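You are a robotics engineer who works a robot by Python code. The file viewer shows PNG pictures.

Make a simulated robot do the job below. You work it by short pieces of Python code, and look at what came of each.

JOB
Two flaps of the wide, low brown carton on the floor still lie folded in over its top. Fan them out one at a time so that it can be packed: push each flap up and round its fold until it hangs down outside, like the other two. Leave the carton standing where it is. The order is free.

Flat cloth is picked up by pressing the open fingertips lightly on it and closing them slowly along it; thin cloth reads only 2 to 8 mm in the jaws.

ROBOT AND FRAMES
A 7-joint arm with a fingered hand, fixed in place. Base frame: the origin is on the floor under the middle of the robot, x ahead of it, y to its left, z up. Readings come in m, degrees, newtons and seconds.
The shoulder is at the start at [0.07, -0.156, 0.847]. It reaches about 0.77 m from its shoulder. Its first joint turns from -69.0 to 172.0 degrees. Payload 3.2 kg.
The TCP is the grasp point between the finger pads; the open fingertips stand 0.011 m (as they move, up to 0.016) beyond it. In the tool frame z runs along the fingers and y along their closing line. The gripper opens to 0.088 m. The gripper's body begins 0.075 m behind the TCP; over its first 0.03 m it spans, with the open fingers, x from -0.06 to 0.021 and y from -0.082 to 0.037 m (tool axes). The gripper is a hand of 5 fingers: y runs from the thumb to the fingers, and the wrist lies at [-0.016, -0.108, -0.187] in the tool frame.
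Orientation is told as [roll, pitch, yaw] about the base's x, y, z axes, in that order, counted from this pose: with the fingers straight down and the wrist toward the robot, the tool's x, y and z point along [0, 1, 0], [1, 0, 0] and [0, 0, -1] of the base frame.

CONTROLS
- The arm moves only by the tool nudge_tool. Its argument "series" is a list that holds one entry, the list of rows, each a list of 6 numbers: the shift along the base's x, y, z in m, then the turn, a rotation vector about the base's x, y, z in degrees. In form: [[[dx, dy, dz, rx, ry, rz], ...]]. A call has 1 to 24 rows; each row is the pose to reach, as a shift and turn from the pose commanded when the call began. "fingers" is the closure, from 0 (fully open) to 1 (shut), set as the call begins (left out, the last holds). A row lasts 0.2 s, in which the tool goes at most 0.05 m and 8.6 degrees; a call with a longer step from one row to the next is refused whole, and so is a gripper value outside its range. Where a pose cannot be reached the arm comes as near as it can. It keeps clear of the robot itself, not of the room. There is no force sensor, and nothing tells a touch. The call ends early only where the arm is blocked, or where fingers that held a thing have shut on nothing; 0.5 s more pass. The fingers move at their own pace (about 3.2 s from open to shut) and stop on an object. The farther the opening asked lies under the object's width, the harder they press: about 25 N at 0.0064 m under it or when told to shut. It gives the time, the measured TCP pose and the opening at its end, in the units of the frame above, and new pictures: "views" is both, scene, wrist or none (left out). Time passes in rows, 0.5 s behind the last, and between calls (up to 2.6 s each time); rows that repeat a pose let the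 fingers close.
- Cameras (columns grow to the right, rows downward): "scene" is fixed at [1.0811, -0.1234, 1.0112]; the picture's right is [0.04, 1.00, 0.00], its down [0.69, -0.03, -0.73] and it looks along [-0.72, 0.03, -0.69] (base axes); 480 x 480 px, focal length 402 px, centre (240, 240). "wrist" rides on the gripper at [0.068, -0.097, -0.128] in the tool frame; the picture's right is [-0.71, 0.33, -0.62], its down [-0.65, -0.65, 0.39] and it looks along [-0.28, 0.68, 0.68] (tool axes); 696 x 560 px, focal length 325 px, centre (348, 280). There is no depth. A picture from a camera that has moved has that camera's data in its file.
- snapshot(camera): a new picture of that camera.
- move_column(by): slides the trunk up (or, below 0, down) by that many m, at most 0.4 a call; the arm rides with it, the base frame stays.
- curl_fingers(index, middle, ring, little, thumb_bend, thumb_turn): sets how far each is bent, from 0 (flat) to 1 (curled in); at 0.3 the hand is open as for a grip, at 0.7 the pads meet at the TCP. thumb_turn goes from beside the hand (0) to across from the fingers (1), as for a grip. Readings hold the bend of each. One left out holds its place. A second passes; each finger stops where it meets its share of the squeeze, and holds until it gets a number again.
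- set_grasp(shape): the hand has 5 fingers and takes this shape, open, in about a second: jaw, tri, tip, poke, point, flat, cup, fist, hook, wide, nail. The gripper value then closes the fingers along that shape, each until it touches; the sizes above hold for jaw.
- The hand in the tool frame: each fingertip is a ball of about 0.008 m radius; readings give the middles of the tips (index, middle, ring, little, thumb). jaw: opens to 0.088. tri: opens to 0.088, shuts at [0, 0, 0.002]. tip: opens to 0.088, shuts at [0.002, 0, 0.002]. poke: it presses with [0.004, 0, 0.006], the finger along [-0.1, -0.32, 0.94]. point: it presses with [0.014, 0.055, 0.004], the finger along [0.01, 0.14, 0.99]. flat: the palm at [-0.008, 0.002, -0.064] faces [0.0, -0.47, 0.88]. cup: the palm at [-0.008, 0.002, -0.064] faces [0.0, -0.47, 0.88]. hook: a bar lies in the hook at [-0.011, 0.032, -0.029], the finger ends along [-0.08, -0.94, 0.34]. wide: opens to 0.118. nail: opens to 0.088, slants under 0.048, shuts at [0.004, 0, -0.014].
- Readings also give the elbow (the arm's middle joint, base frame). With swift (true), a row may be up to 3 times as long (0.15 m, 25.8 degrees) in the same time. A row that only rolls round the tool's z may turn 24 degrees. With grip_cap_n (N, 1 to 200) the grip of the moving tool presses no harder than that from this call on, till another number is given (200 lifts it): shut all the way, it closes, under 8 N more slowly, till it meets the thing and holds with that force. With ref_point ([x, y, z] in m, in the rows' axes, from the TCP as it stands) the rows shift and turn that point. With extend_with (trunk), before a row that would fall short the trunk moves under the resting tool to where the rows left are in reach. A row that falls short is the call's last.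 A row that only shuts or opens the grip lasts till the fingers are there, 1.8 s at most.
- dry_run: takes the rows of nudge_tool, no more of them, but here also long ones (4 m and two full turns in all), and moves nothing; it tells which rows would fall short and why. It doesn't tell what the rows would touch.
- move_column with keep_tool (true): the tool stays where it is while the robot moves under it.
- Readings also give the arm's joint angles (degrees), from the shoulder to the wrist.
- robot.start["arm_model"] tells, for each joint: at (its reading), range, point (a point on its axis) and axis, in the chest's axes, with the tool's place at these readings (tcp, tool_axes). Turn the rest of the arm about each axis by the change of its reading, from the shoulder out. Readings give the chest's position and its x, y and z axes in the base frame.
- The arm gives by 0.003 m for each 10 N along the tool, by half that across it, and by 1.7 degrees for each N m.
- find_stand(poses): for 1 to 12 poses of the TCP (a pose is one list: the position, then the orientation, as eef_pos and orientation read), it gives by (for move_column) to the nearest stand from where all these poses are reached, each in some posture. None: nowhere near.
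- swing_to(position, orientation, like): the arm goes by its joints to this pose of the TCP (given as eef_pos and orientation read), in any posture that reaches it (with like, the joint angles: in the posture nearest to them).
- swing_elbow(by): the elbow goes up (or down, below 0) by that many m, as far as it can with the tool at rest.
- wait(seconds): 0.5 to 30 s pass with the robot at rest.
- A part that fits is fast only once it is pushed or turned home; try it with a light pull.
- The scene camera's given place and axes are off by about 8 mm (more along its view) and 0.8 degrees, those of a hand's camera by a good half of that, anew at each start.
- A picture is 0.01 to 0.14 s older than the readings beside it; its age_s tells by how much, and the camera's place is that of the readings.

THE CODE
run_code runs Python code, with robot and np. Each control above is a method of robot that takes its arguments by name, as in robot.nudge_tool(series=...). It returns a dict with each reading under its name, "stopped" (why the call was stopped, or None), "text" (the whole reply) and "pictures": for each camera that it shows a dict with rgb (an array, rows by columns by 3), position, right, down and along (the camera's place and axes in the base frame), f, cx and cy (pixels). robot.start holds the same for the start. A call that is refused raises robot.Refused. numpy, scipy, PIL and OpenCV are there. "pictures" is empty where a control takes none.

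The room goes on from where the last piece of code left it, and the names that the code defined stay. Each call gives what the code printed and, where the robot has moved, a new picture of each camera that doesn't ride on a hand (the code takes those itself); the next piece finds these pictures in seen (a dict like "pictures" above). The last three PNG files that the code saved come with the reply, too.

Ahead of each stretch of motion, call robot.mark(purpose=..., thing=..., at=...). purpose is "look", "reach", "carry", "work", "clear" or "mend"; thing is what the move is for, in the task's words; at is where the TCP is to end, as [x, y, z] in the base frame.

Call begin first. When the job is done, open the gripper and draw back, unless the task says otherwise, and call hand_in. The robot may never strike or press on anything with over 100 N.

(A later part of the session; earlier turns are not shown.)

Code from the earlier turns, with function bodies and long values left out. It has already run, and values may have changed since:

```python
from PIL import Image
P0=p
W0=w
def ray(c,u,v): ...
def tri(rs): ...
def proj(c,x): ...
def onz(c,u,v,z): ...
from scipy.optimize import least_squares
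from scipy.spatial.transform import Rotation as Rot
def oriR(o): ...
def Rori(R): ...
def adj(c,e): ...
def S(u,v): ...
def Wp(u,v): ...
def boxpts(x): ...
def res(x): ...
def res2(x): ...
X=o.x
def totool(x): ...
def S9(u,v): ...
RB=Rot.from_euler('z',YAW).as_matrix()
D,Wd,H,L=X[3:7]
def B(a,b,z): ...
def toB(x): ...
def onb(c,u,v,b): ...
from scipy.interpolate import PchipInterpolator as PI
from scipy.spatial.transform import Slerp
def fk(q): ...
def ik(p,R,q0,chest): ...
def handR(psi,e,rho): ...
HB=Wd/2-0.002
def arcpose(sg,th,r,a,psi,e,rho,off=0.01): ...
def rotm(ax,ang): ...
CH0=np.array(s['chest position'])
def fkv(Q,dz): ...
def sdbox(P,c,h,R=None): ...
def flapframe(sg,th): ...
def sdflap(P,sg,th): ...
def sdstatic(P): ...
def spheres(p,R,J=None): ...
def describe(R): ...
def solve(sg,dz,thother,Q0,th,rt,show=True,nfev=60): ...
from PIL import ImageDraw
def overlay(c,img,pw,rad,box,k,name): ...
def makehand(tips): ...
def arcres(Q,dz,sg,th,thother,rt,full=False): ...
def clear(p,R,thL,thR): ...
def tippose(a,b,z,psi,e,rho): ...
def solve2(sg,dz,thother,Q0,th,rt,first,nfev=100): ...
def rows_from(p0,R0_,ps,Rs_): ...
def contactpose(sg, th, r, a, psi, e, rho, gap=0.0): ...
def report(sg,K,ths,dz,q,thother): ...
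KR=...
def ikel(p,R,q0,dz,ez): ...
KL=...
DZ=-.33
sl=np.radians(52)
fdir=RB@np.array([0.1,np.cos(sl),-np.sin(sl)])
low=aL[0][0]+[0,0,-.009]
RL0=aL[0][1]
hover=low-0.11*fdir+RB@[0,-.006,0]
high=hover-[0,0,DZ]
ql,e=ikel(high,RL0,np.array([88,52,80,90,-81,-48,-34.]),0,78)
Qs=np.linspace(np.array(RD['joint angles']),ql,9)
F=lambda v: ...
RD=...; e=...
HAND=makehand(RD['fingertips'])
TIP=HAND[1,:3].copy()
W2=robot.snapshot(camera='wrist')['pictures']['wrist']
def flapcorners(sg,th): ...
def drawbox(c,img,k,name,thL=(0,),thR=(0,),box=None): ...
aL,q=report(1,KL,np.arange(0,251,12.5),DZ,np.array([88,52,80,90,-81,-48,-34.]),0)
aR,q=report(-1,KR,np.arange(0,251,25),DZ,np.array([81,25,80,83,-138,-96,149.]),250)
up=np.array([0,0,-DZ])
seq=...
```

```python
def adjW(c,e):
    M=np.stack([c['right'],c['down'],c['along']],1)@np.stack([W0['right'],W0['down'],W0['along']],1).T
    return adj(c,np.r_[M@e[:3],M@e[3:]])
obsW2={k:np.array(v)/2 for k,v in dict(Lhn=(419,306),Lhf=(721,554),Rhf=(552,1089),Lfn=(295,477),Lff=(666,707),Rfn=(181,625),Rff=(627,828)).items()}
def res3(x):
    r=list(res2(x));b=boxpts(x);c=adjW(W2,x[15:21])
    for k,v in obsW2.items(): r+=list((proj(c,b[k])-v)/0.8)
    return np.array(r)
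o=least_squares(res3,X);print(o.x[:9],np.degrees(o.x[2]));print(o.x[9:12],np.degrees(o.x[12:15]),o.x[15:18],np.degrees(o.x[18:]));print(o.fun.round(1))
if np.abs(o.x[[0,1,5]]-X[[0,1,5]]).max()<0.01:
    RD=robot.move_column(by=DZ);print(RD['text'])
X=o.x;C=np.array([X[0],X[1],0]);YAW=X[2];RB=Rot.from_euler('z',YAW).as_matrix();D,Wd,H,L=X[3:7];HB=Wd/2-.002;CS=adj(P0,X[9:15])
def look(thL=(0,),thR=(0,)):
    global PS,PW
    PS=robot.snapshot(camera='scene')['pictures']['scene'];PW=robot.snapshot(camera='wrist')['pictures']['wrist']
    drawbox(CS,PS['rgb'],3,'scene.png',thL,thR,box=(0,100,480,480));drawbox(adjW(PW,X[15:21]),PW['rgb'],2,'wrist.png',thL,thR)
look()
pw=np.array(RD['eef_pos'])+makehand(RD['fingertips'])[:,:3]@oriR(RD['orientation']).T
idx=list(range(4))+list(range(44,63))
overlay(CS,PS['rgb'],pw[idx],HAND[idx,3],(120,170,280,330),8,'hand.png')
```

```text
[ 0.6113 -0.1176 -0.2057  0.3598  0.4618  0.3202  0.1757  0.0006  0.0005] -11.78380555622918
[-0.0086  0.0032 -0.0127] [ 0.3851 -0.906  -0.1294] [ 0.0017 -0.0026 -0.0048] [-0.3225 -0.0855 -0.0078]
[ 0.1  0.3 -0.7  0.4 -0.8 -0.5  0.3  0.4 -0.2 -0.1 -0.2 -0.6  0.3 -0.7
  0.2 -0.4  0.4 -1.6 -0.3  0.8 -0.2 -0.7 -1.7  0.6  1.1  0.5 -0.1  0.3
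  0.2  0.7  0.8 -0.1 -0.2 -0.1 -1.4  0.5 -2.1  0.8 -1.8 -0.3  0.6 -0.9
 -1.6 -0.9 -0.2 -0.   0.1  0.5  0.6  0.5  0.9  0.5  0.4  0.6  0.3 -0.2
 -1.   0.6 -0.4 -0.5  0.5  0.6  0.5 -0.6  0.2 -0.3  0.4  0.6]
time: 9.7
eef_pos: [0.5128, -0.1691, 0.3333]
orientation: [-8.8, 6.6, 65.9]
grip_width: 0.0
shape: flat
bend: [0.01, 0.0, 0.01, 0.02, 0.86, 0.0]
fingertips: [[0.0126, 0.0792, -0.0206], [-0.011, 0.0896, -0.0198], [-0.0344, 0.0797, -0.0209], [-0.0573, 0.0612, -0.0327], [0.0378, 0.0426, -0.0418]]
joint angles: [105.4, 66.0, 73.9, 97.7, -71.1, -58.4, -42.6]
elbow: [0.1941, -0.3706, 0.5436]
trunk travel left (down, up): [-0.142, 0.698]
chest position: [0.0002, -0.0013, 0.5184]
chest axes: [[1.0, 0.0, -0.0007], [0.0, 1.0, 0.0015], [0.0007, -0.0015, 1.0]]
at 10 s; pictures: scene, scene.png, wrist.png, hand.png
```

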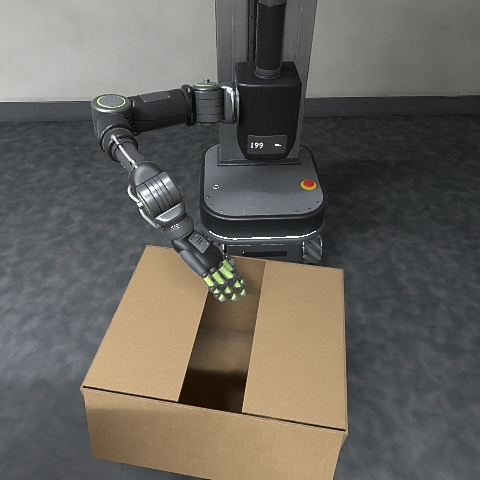

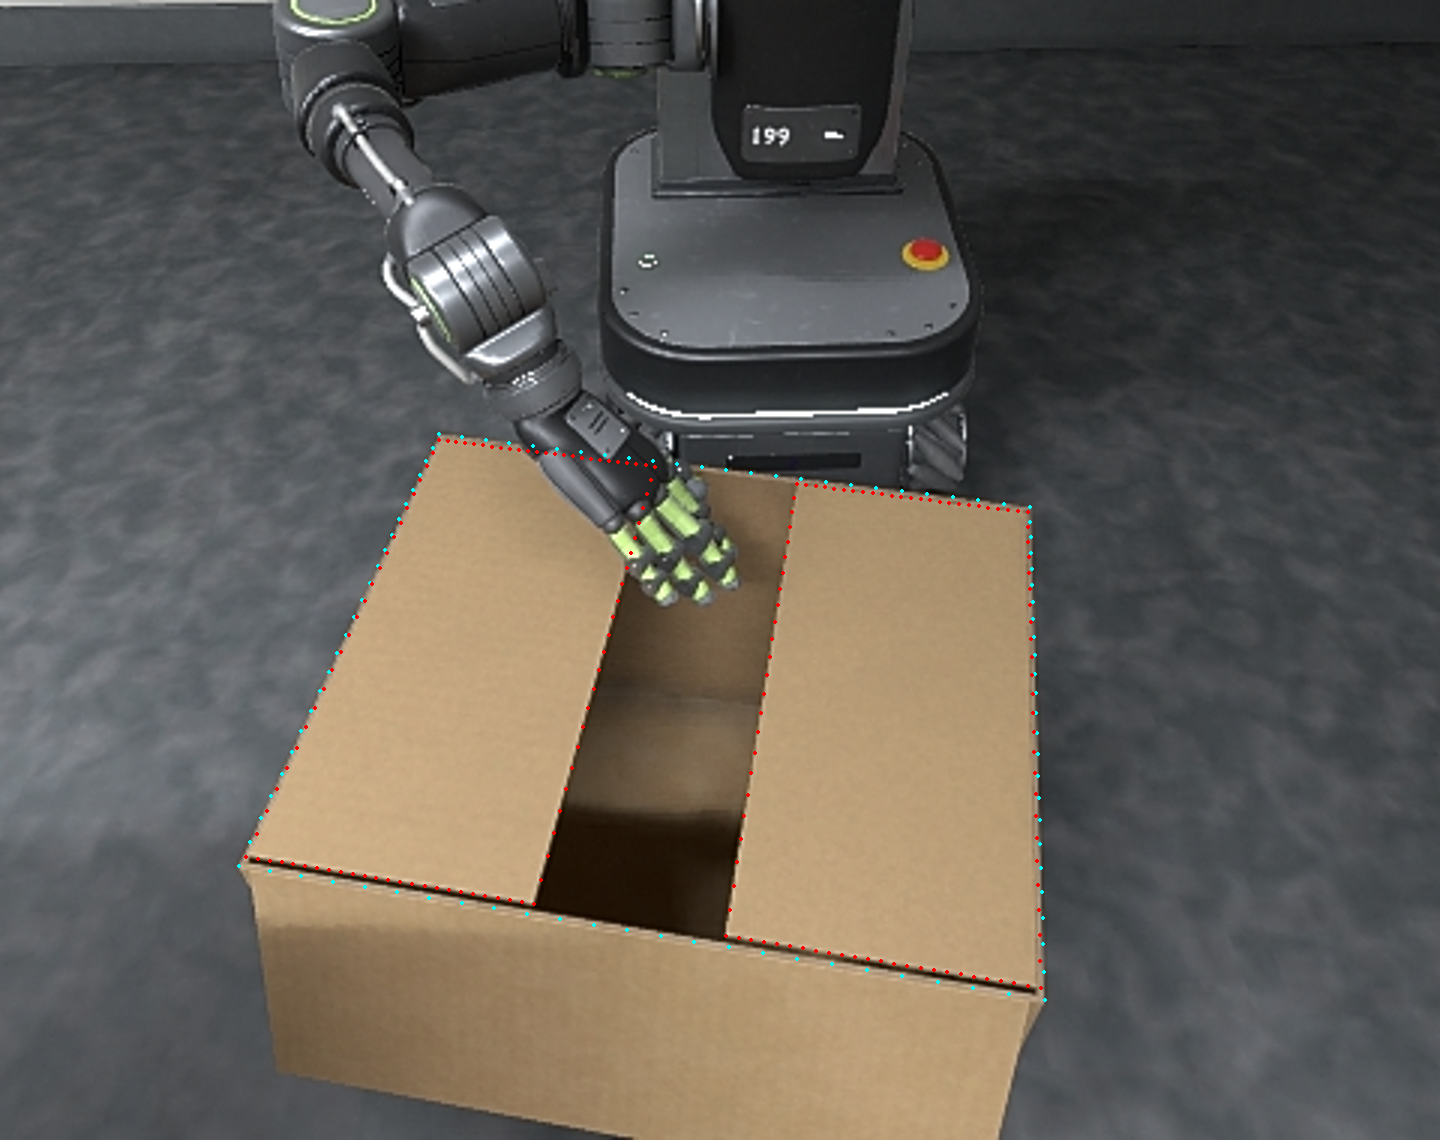

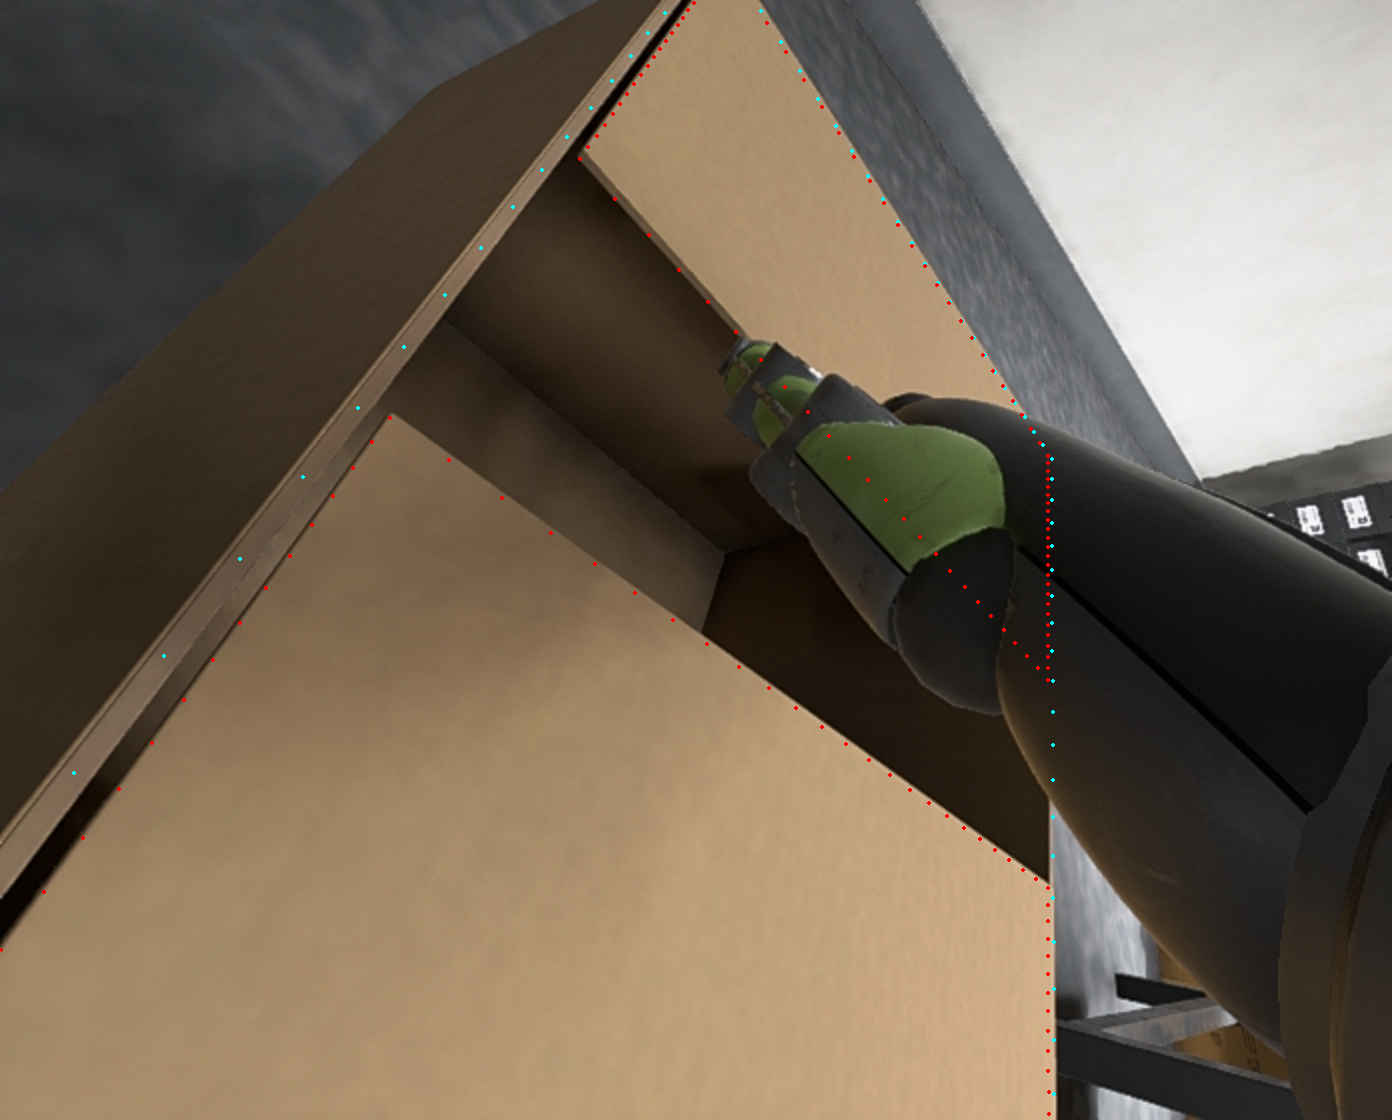

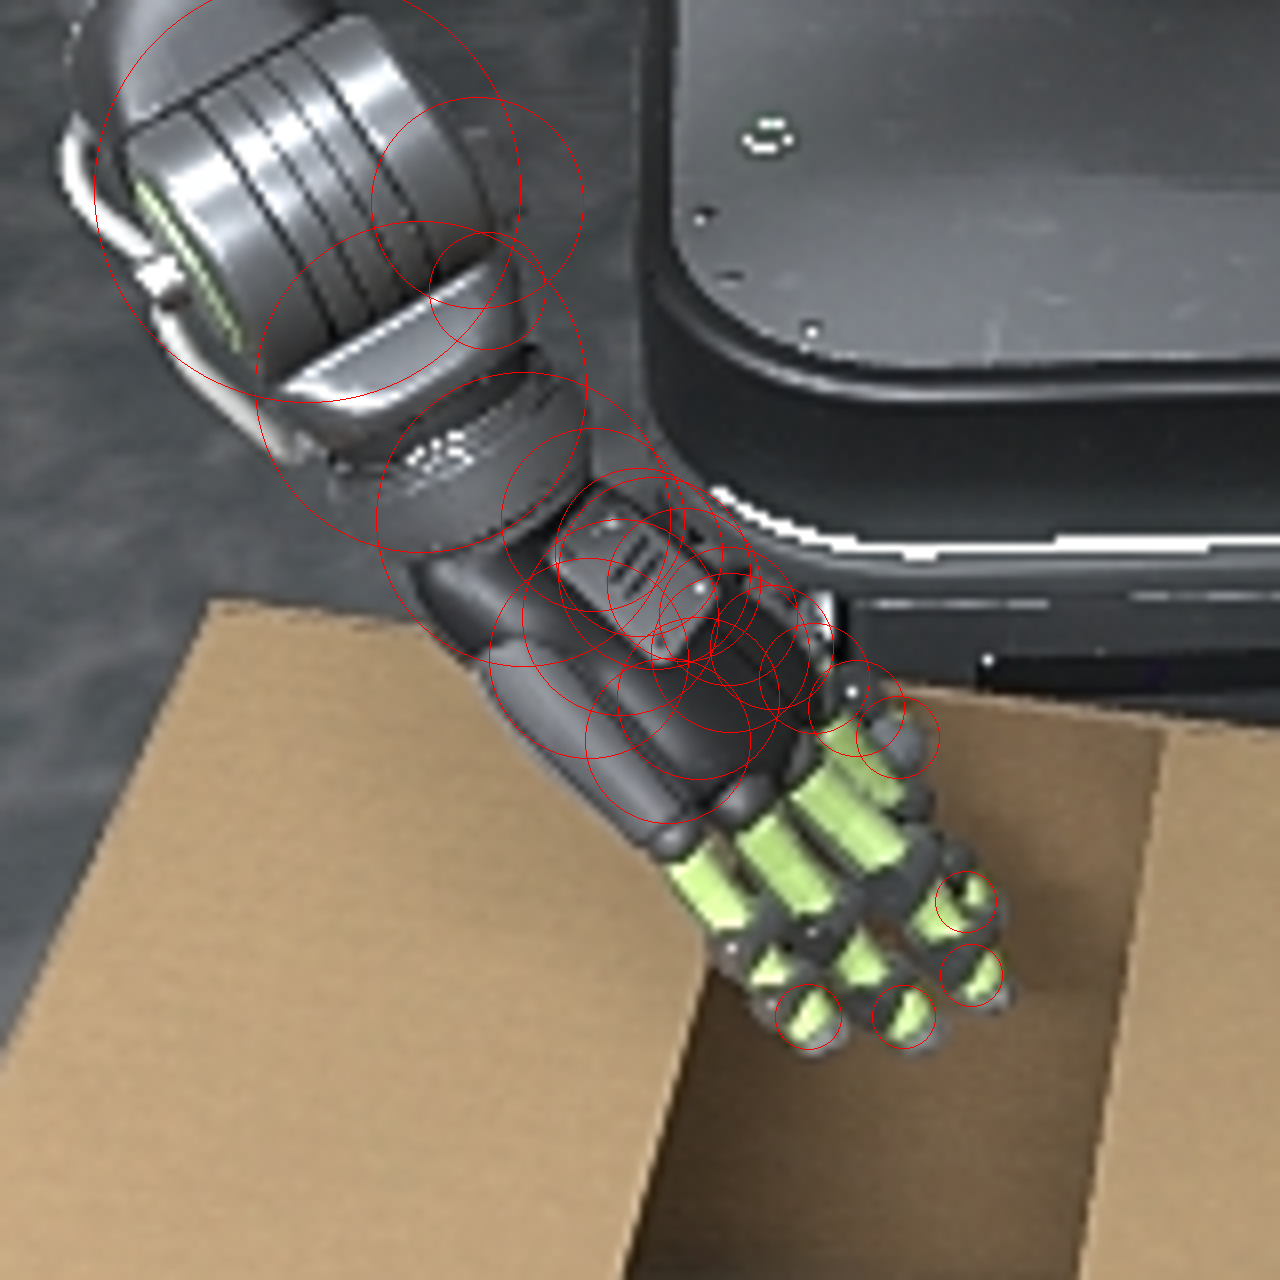

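```python
HAND=makehand(RD['fingertips']);TIP=HAND[1,:3].copy()
CMD=[hover.copy(),RL0.copy()]
def go(poses,dry=False,**kw):
    global RD
    rows=rows_from(CMD[0],CMD[1],[a for a,b in poses],[b for a,b in poses])
    pp=[tuple(CMD)]+list(poses)
    st=[(np.linalg.norm(b[0]-a[0]),np.degrees(Rot.from_matrix(b[1]@a[1].T).magnitude())) for a,b in zip(pp,pp[1:])]
    print('rows',len(rows),'max step',np.max(st,0))
    if dry: print(robot.dry_run(series=[rows])['text'].split('\n')[0]);return
    RD=robot.nudge_tool(series=[rows],**kw)
    err=np.array(RD['eef_pos'])-poses[-1][0]
    print('stopped',RD['stopped'],'t',RD['time'],'err',err,'q',RD['joint angles'],'chest',RD['chest position'],'bend',RD['bend'])
    if RD['stopped'] or np.linalg.norm(err)>.005:
        CMD[:]=[np.array(RD['eef_pos']),oriR(RD['orientation'])];print(RD['text']);return False
    CMD[:]=[poses[-1][0].copy(),poses[-1][1].copy()];return True
KL[0,1]=.146;KL[1,1]=.140;KL[2,1]=.141
fL=PI(KL[:,0],KL);PL=lambda t:contactpose(1,*fL(t))
p0,RL=PL(0);low=p0+[0,0,-.011]
entry=[(CMD[0]+(low-CMD[0])*t+RB@[0,-.004*np.sin(np.pi*t),0],RL) for t in(.15,.4,.65,.87,1)]
for p,R in entry: print([round(float(x.min()),3) for x in clear(p,R,0,0)])
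lift=[PL(t) for t in(0,4,10,17,25,34,44,55,66,77,88,98,105)]
go(entry+lift,dry=True)
robot.mark(purpose='reach',thing='left flap of the carton',at=F(low))
if go(entry):
    PA=robot.snapshot(camera='scene')['pictures']['scene'];drawbox(CS,PA['rgb'],3,'hand.png',box=(0,100,480,480))
    robot.mark(purpose='work',thing='left flap of the carton',at=F(PL(250)[0]))
    go(lift)
look(thL=(105,))
```

```text
[0.021, 0.042, 0.055]
[0.007, 0.034, 0.05]
[0.008, 0.028, 0.051]
[0.008, 0.022, 0.046]
[0.007, 0.013, 0.035]
rows 18 max step [0.0312 4.5407]
every row is in reach
rows 5 max step [0.0271 0.0089]
stopped None t 11.9 err [0.0027 0.0009 0.0002] q [97.3, 52.1, 68.0, 91.7, -75.4, -43.4, -36.8] chest [0.0002, -0.0011, 0.5184] bend [0.01, 0.0, 0.01, 0.02, 0.86, 0.0]
rows 13 max step [0.0312 4.5407]
stopped None t 14.9 err [-0.0015  0.0002  0.0014] q [116.5, 28.7, 76.1, 90.0, -75.6, -52.2, 15.3] chest [0.0005, 0.0015, 0.5167] bend [0.01, 0.01, 0.04, 0.02, 0.86, 0.0]
at 15 s; pictures: scene, hand.png, scene.png, wrist.png
```

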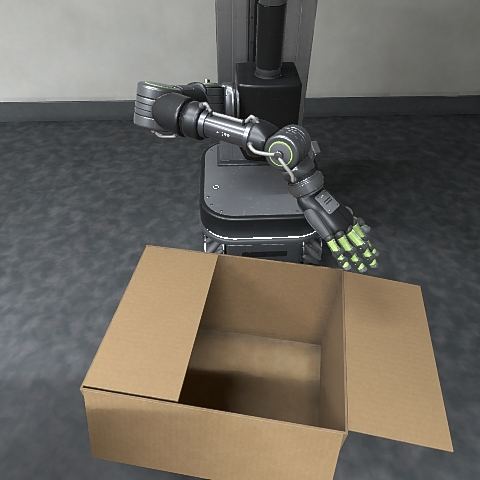

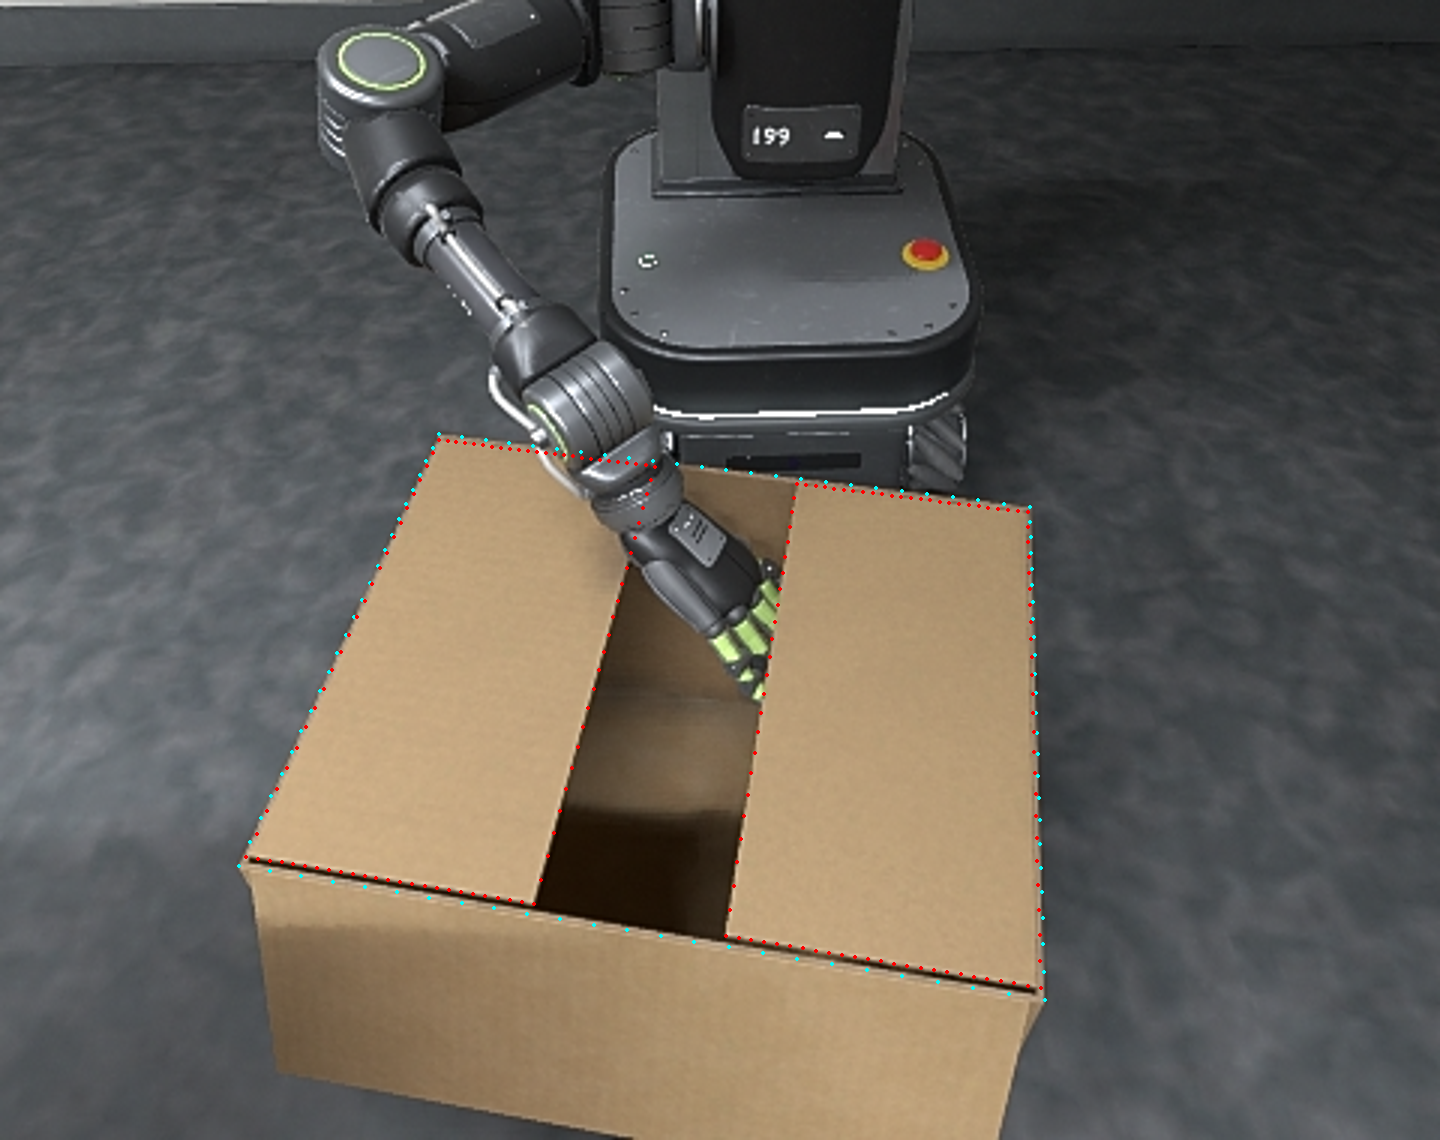

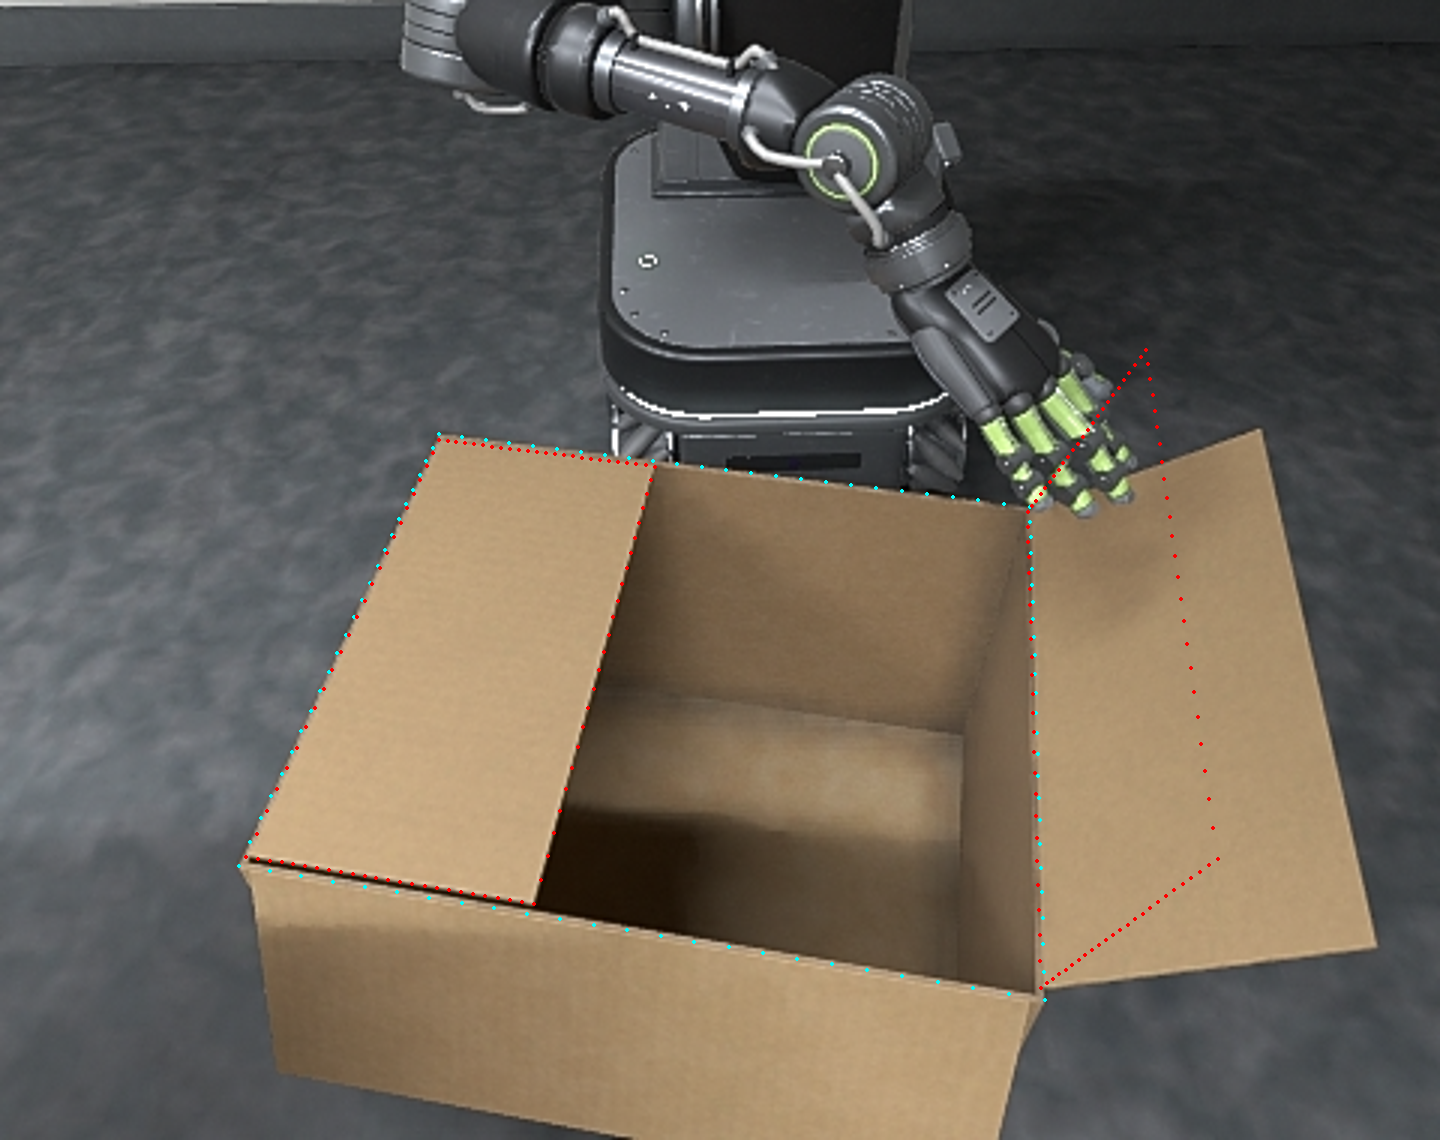

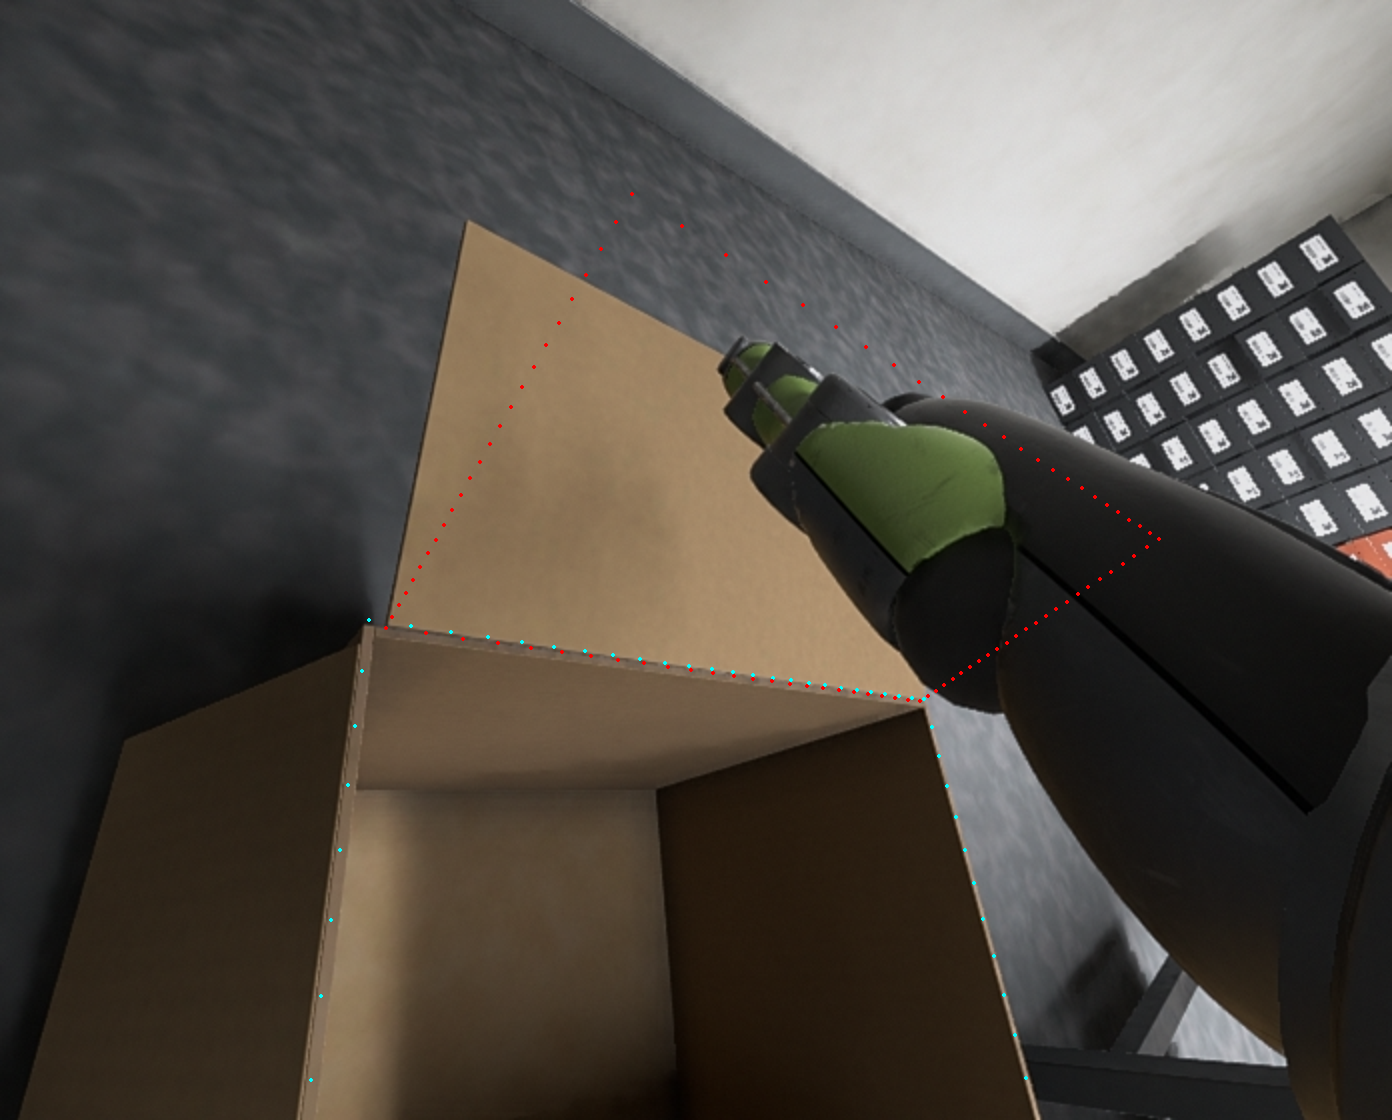

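```python
look(thL=(145,200,235,250))
r=robot.snapshot(camera='scene');print(r.get('time'),r['text'])
```

```text
None taken
at 16 s; pictures: scene.png, wrist.png
```

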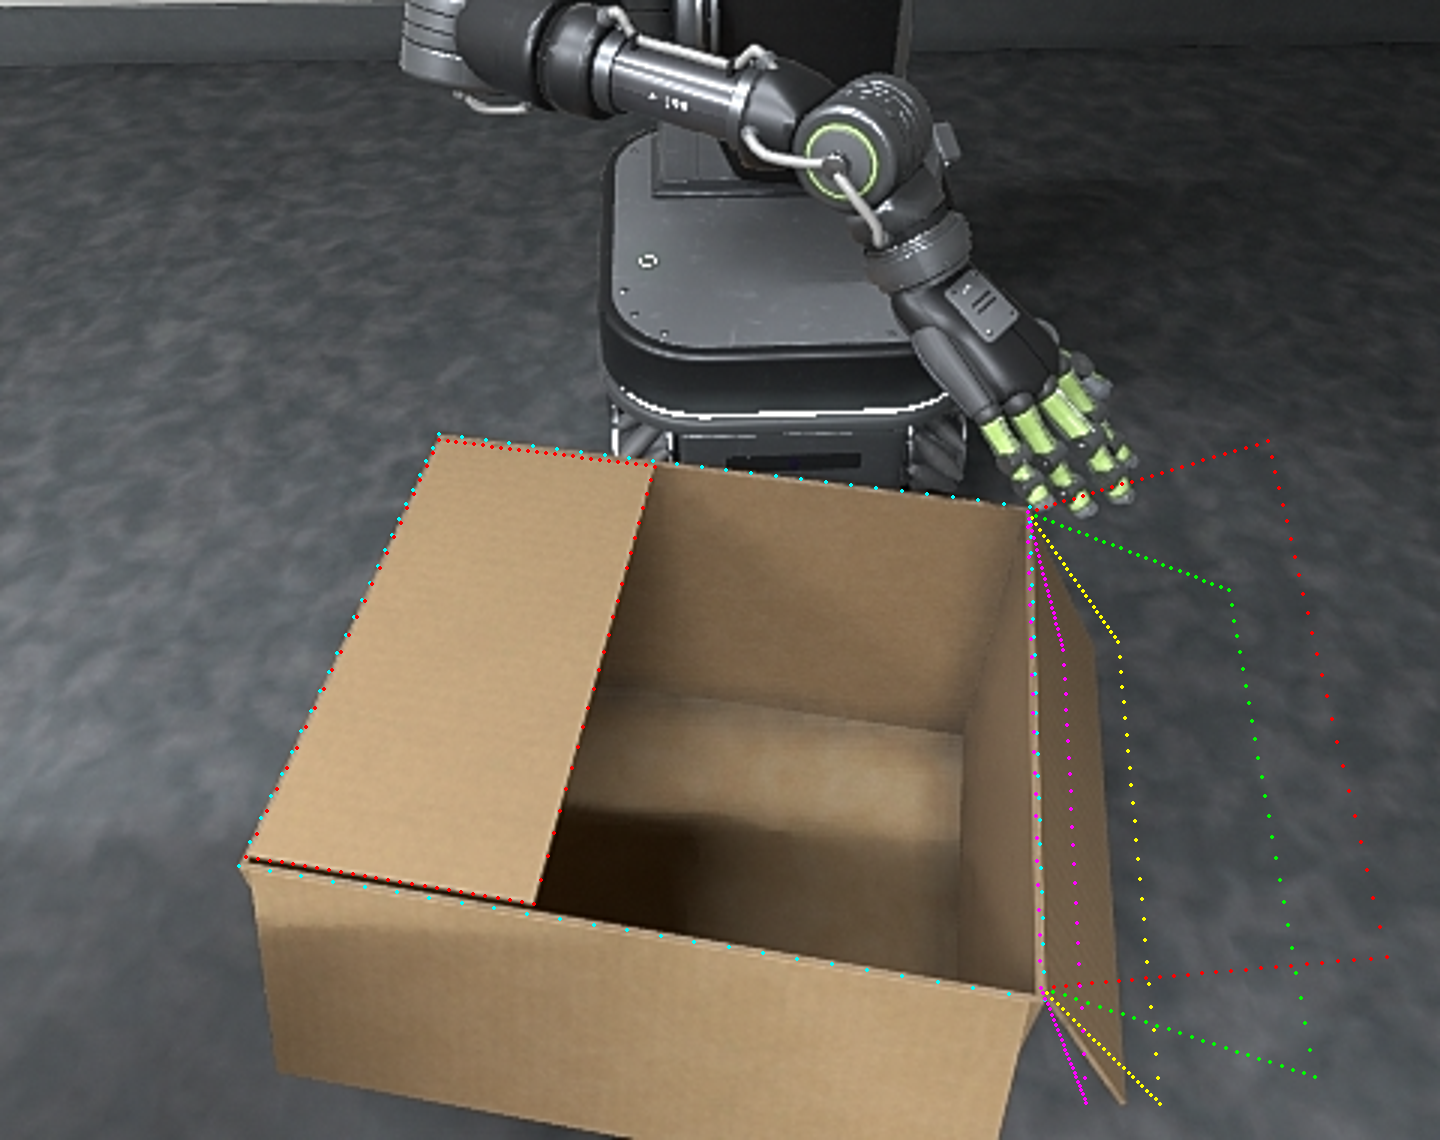

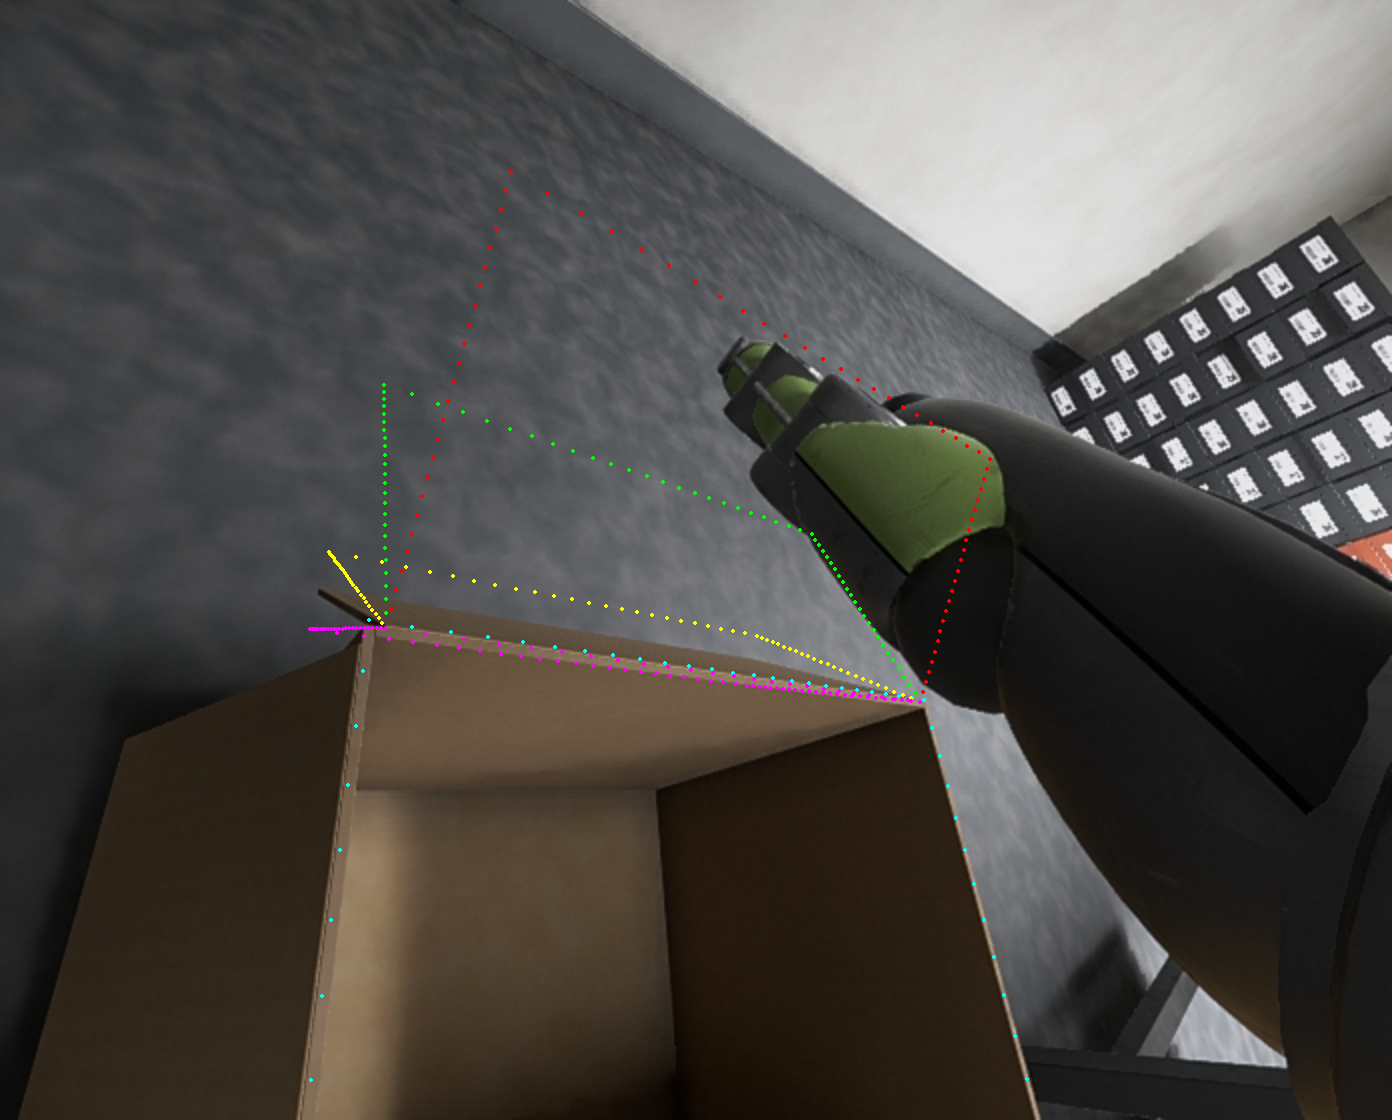

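```python
cw=adjW(PW,X[15:21])
for ang in(15,18,21,24):
    t=np.radians(ang);print(ang,proj(cw,B(-D/2-.002-L*np.sin(t),Wd/2-.006,H-L*np.cos(t)))*2)
KR=np.array([[0,.143,-.005,-44,35,30],[55,.138,-.01,-42,42,33],[110,.138,-.02,-37,50,36]])
aR,q=report(-1,KR,[0,10,25,40,55,70,85,105],DZ,np.array([84,26,80,86,-137,-98,148.]),243)
fR=PI(KR[:,0],KR);PR=lambda t:contactpose(-1,*fR(t))
p0,RR=PR(0);lowR=p0+[0,0,-.013]
t0_=toB(CMD[0]+CMD[1]@TIP);t3=toB(lowR+RR@TIP);print(t0_,t3)
t1=t0_+[.04,-.09,-.035];t2=t3+[0,.085,.06]
slp=Slerp([0,1],Rot.from_matrix([CMD[1],RR]));print(np.degrees(Rot.from_matrix(RR@CMD[1].T).magnitude()))
N=16;ts=np.cumsum([.5,.9]+[1]*(N-4)+[.85,.5]);ts/=ts[-1]
tr=np.cumsum([.55,.95]+[1]*(N-5)+[.85,.5,.15]);tr/=tr[-1]
trans=[];q=np.array(RD['joint angles'])
for t,u in zip(ts,tr):
    tp=(1-t)**3*t0_+3*(1-t)**2*t*t1+3*(1-t)*t*t*t2+t**3*t3;R=slp(min(u,1)).as_matrix();p=B(*tp)-R@TIP;trans.append((p,R))
    q,e=ik(p,R,q,CH0+[0,0,DZ])
    print(tp.round(3),p.round(3),[round(float(x.min()),3) for x in clear(p,R,243,0)],q.round(0))
liftR=[PR(t) for t in(0,5,11,18,26,35,45,56,67,78,89,99,106)]
go(trans,dry=True);go(trans[1::2]+liftR,dry=True)
```

```text
15 [162.7772 738.4477]
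18 [139.9743 736.3602]
21 [116.5715 733.9624]
24 [ 92.5433 731.2336]
0 [ 0.586 -0.111  0.256] [  84.   29.   78.   88. -139.  -94.  148.] 0.0 c 20 [-0.039  0.181] body 0.002 oth 0.115 st 0.031
10 [ 0.586 -0.108  0.291] [  88.   30.   81.   90. -135.  -96.  146.] 0.0 c 20 [-0.039  0.184] body 0.007 oth 0.139 st 0.062
25 [ 0.583 -0.115  0.341] [  93.   34.   84.   94. -131.  -99.  142.] 0.0 c 19 [-0.035  0.18 ] body 0.012 oth 0.188 st 0.096
40 [ 0.577 -0.135  0.384] [  97.   40.   87.   97. -126. -101.  138.] 0.0 c 18 [-0.031  0.174] body 0.015 oth 0.242 st 0.124
55 [ 0.569 -0.162  0.418] [ 101.   46.   89.  100. -122. -101.  133.] 0.0 c 1 [-0.01   0.138] body 0.018 oth 0.291 st 0.122
70 [ 0.56  -0.191  0.44 ] [ 103.   52.   91.  102. -119. -101.  128.] 0.0 c 1 [-0.012  0.138] body 0.025 oth 0.333 st 0.122
85 [ 0.549 -0.225  0.454] [ 105.   59.   92.  103. -116. -100.  123.] 0.0 c 1 [-0.015  0.138] body 0.033 oth 0.372 st 0.123
105 [ 0.533 -0.269  0.458] [ 106.   68.   93.  104. -113.  -97.  115.] 0.0 c 2 [-0.044  0.132] body 0.046 oth 0.416 st 0.124
[-0.0698  0.2524  0.4601] [-0.005  -0.0859  0.2642]
122.8870637236154
[-0.066  0.243  0.456] [0.523 0.083 0.433] [0.128, 0.251, 0.128] [118.  30.  74.  94. -80. -49.  23.]
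[-0.059  0.225  0.448] [0.52  0.076 0.422] [0.119, 0.235, 0.12] [120.  32.  70. 100. -88. -47.  39.]
[-0.051  0.203  0.438] [0.518 0.066 0.41 ] [0.111, 0.218, 0.112] [122.  33.  67. 105. -98. -47.  56.]
[-0.045  0.18   0.427] [0.518 0.056 0.397] [0.105, 0.201, 0.104] [ 122.   34.   65.  110. -107.  -49.   71.]
[-0.038  0.156  0.414] [0.519 0.045 0.383] [0.102, 0.174, 0.101] [ 121.   34.   64.  113. -115.  -53.   85.]
[-0.032  0.132  0.4  ] [0.521 0.033 0.368] [0.104, 0.146, 0.103] [ 120.   34.   62.  114. -121.  -58.   97.]
[-0.027  0.106  0.386] [0.525 0.021 0.353] [0.107, 0.119, 0.097] [ 118.   33.   61.  115. -125.  -63.  108.]
[-0.022  0.081  0.371] [0.53  0.008 0.338] [0.111, 0.093, 0.081] [ 116.   31.   60.  114. -128.  -68.  117.]
[-0.018  0.055  0.356] [ 0.537 -0.006  0.324] [0.121, 0.068, 0.065] [ 113.   30.   60.  112. -130.  -72.  126.]
[-0.014  0.03   0.341] [ 0.545 -0.021  0.31 ] [0.112, 0.045, 0.051] [ 110.   28.   59.  109. -130.  -76.  133.]
[-0.011  0.006  0.325] [ 0.553 -0.036  0.296] [0.103, 0.027, 0.039] [ 108.   27.   59.  105. -130.  -79.  139.]
[-0.009 -0.018  0.31 ] [ 0.563 -0.053  0.283] [0.098, 0.017, 0.031] [ 105.   25.   59.  101. -128.  -82.  145.]
[-0.007 -0.04   0.296] [ 0.573 -0.07   0.27 ] [0.096, 0.014, 0.029] [ 102.   23.   59.   95. -127.  -84.  150.]
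[-0.006 -0.061  0.282] [ 0.581 -0.087  0.259] [0.099, 0.013, 0.025] [ 100.   22.   59.   90. -125.  -85.  154.]
[-0.005 -0.077  0.27 ] [ 0.585 -0.102  0.249] [0.104, 0.011, 0.024] [  98.   22.   59.   87. -125.  -85.  156.]
[-0.005 -0.086  0.264] [ 0.586 -0.111  0.243] [0.108, 0.006, 0.022] [  98.   23.   58.   87. -125.  -84.  157.]
rows 16 max step [0.0232 8.7776]
every row is in reach
rows 21 max step [ 0.0459 17.5553]
every row is in reach
at 16 s; pictures: scene
```

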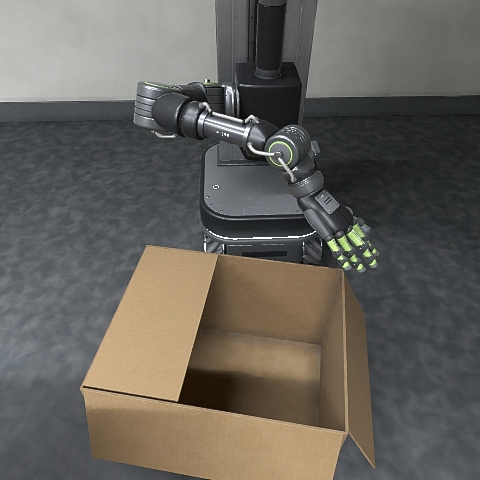

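```python
KR=np.array([[0,.144,.005,-47,36,31],[55,.138,-.005,-44,42,33],[110,.138,-.02,-38,50,36]])
fR=PI(KR[:,0],KR);p0,RR=PR(0);lowR=p0+[0,0,-.012]
t3=toB(lowR+RR@TIP);t1=t0_+[.045,-.09,-.035];t2=t3+[0,.085,.06]
slp=Slerp([0,1],Rot.from_matrix([CMD[1],RR]))
N=18;ts=np.cumsum([.5,.9]+[1]*(N-4)+[.85,.5]);ts/=ts[-1]
tr=np.cumsum([.55,.95]+[1]*(N-5)+[.85,.5,.15]);tr/=tr[-1]
trans=[]
for t,u in zip(ts,tr):
    tp=(1-t)**3*t0_+3*(1-t)**2*t*t1+3*(1-t)*t*t*t2+t**3*t3;R=slp(min(u,1)).as_matrix();trans.append((B(*tp)-R@TIP,R))
cl=np.min([[x.min() for x in clear(p,R,243,0)] for p,R in trans],0);print(cl)
liftR=[PR(t) for t in(0,5,11,18,26,35,45,56,67,78,89,99,106)]
assert cl[1]>.004 and cl[2]>.02
robot.mark(purpose='reach',thing='right flap of the carton',at=F(lowR))
if go(trans):
    PA=robot.snapshot(camera='scene')['pictures']['scene']
    robot.mark(purpose='work',thing='right flap of the carton',at=F(liftR[-1][0]))
    go(liftR)
    drawbox(CS,PA['rgb'],3,'hand.png',thL=(243,),box=(0,100,480,480))
look(thL=(243,),thR=(106,))
```

```text
[0.098  0.0091 0.0378]
rows 18 max step [0.0209 7.9161]
stopped None t 19.8 err [ 0.001  -0.0005 -0.0007] q [99.6, 19.3, 55.7, 80.5, -118.8, -82.0, 157.1] chest [0.0006, 0.0015, 0.5162] bend [0.01, 0.01, 0.01, 0.04, 0.86, 0.0]
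rows 13 max step [0.0313 1.8508]
stopped None t 22.9 err [0.0003 0.0021 0.0014] q [131.0, 65.7, 64.6, 104.2, -104.4, -89.7, 118.0] chest [0.0003, 0.0011, 0.5164] bend [0.0, 0.01, 0.01, 0.02, 0.86, 0.0]
at 24 s; pictures: scene, hand.png, scene.png, wrist.png
```

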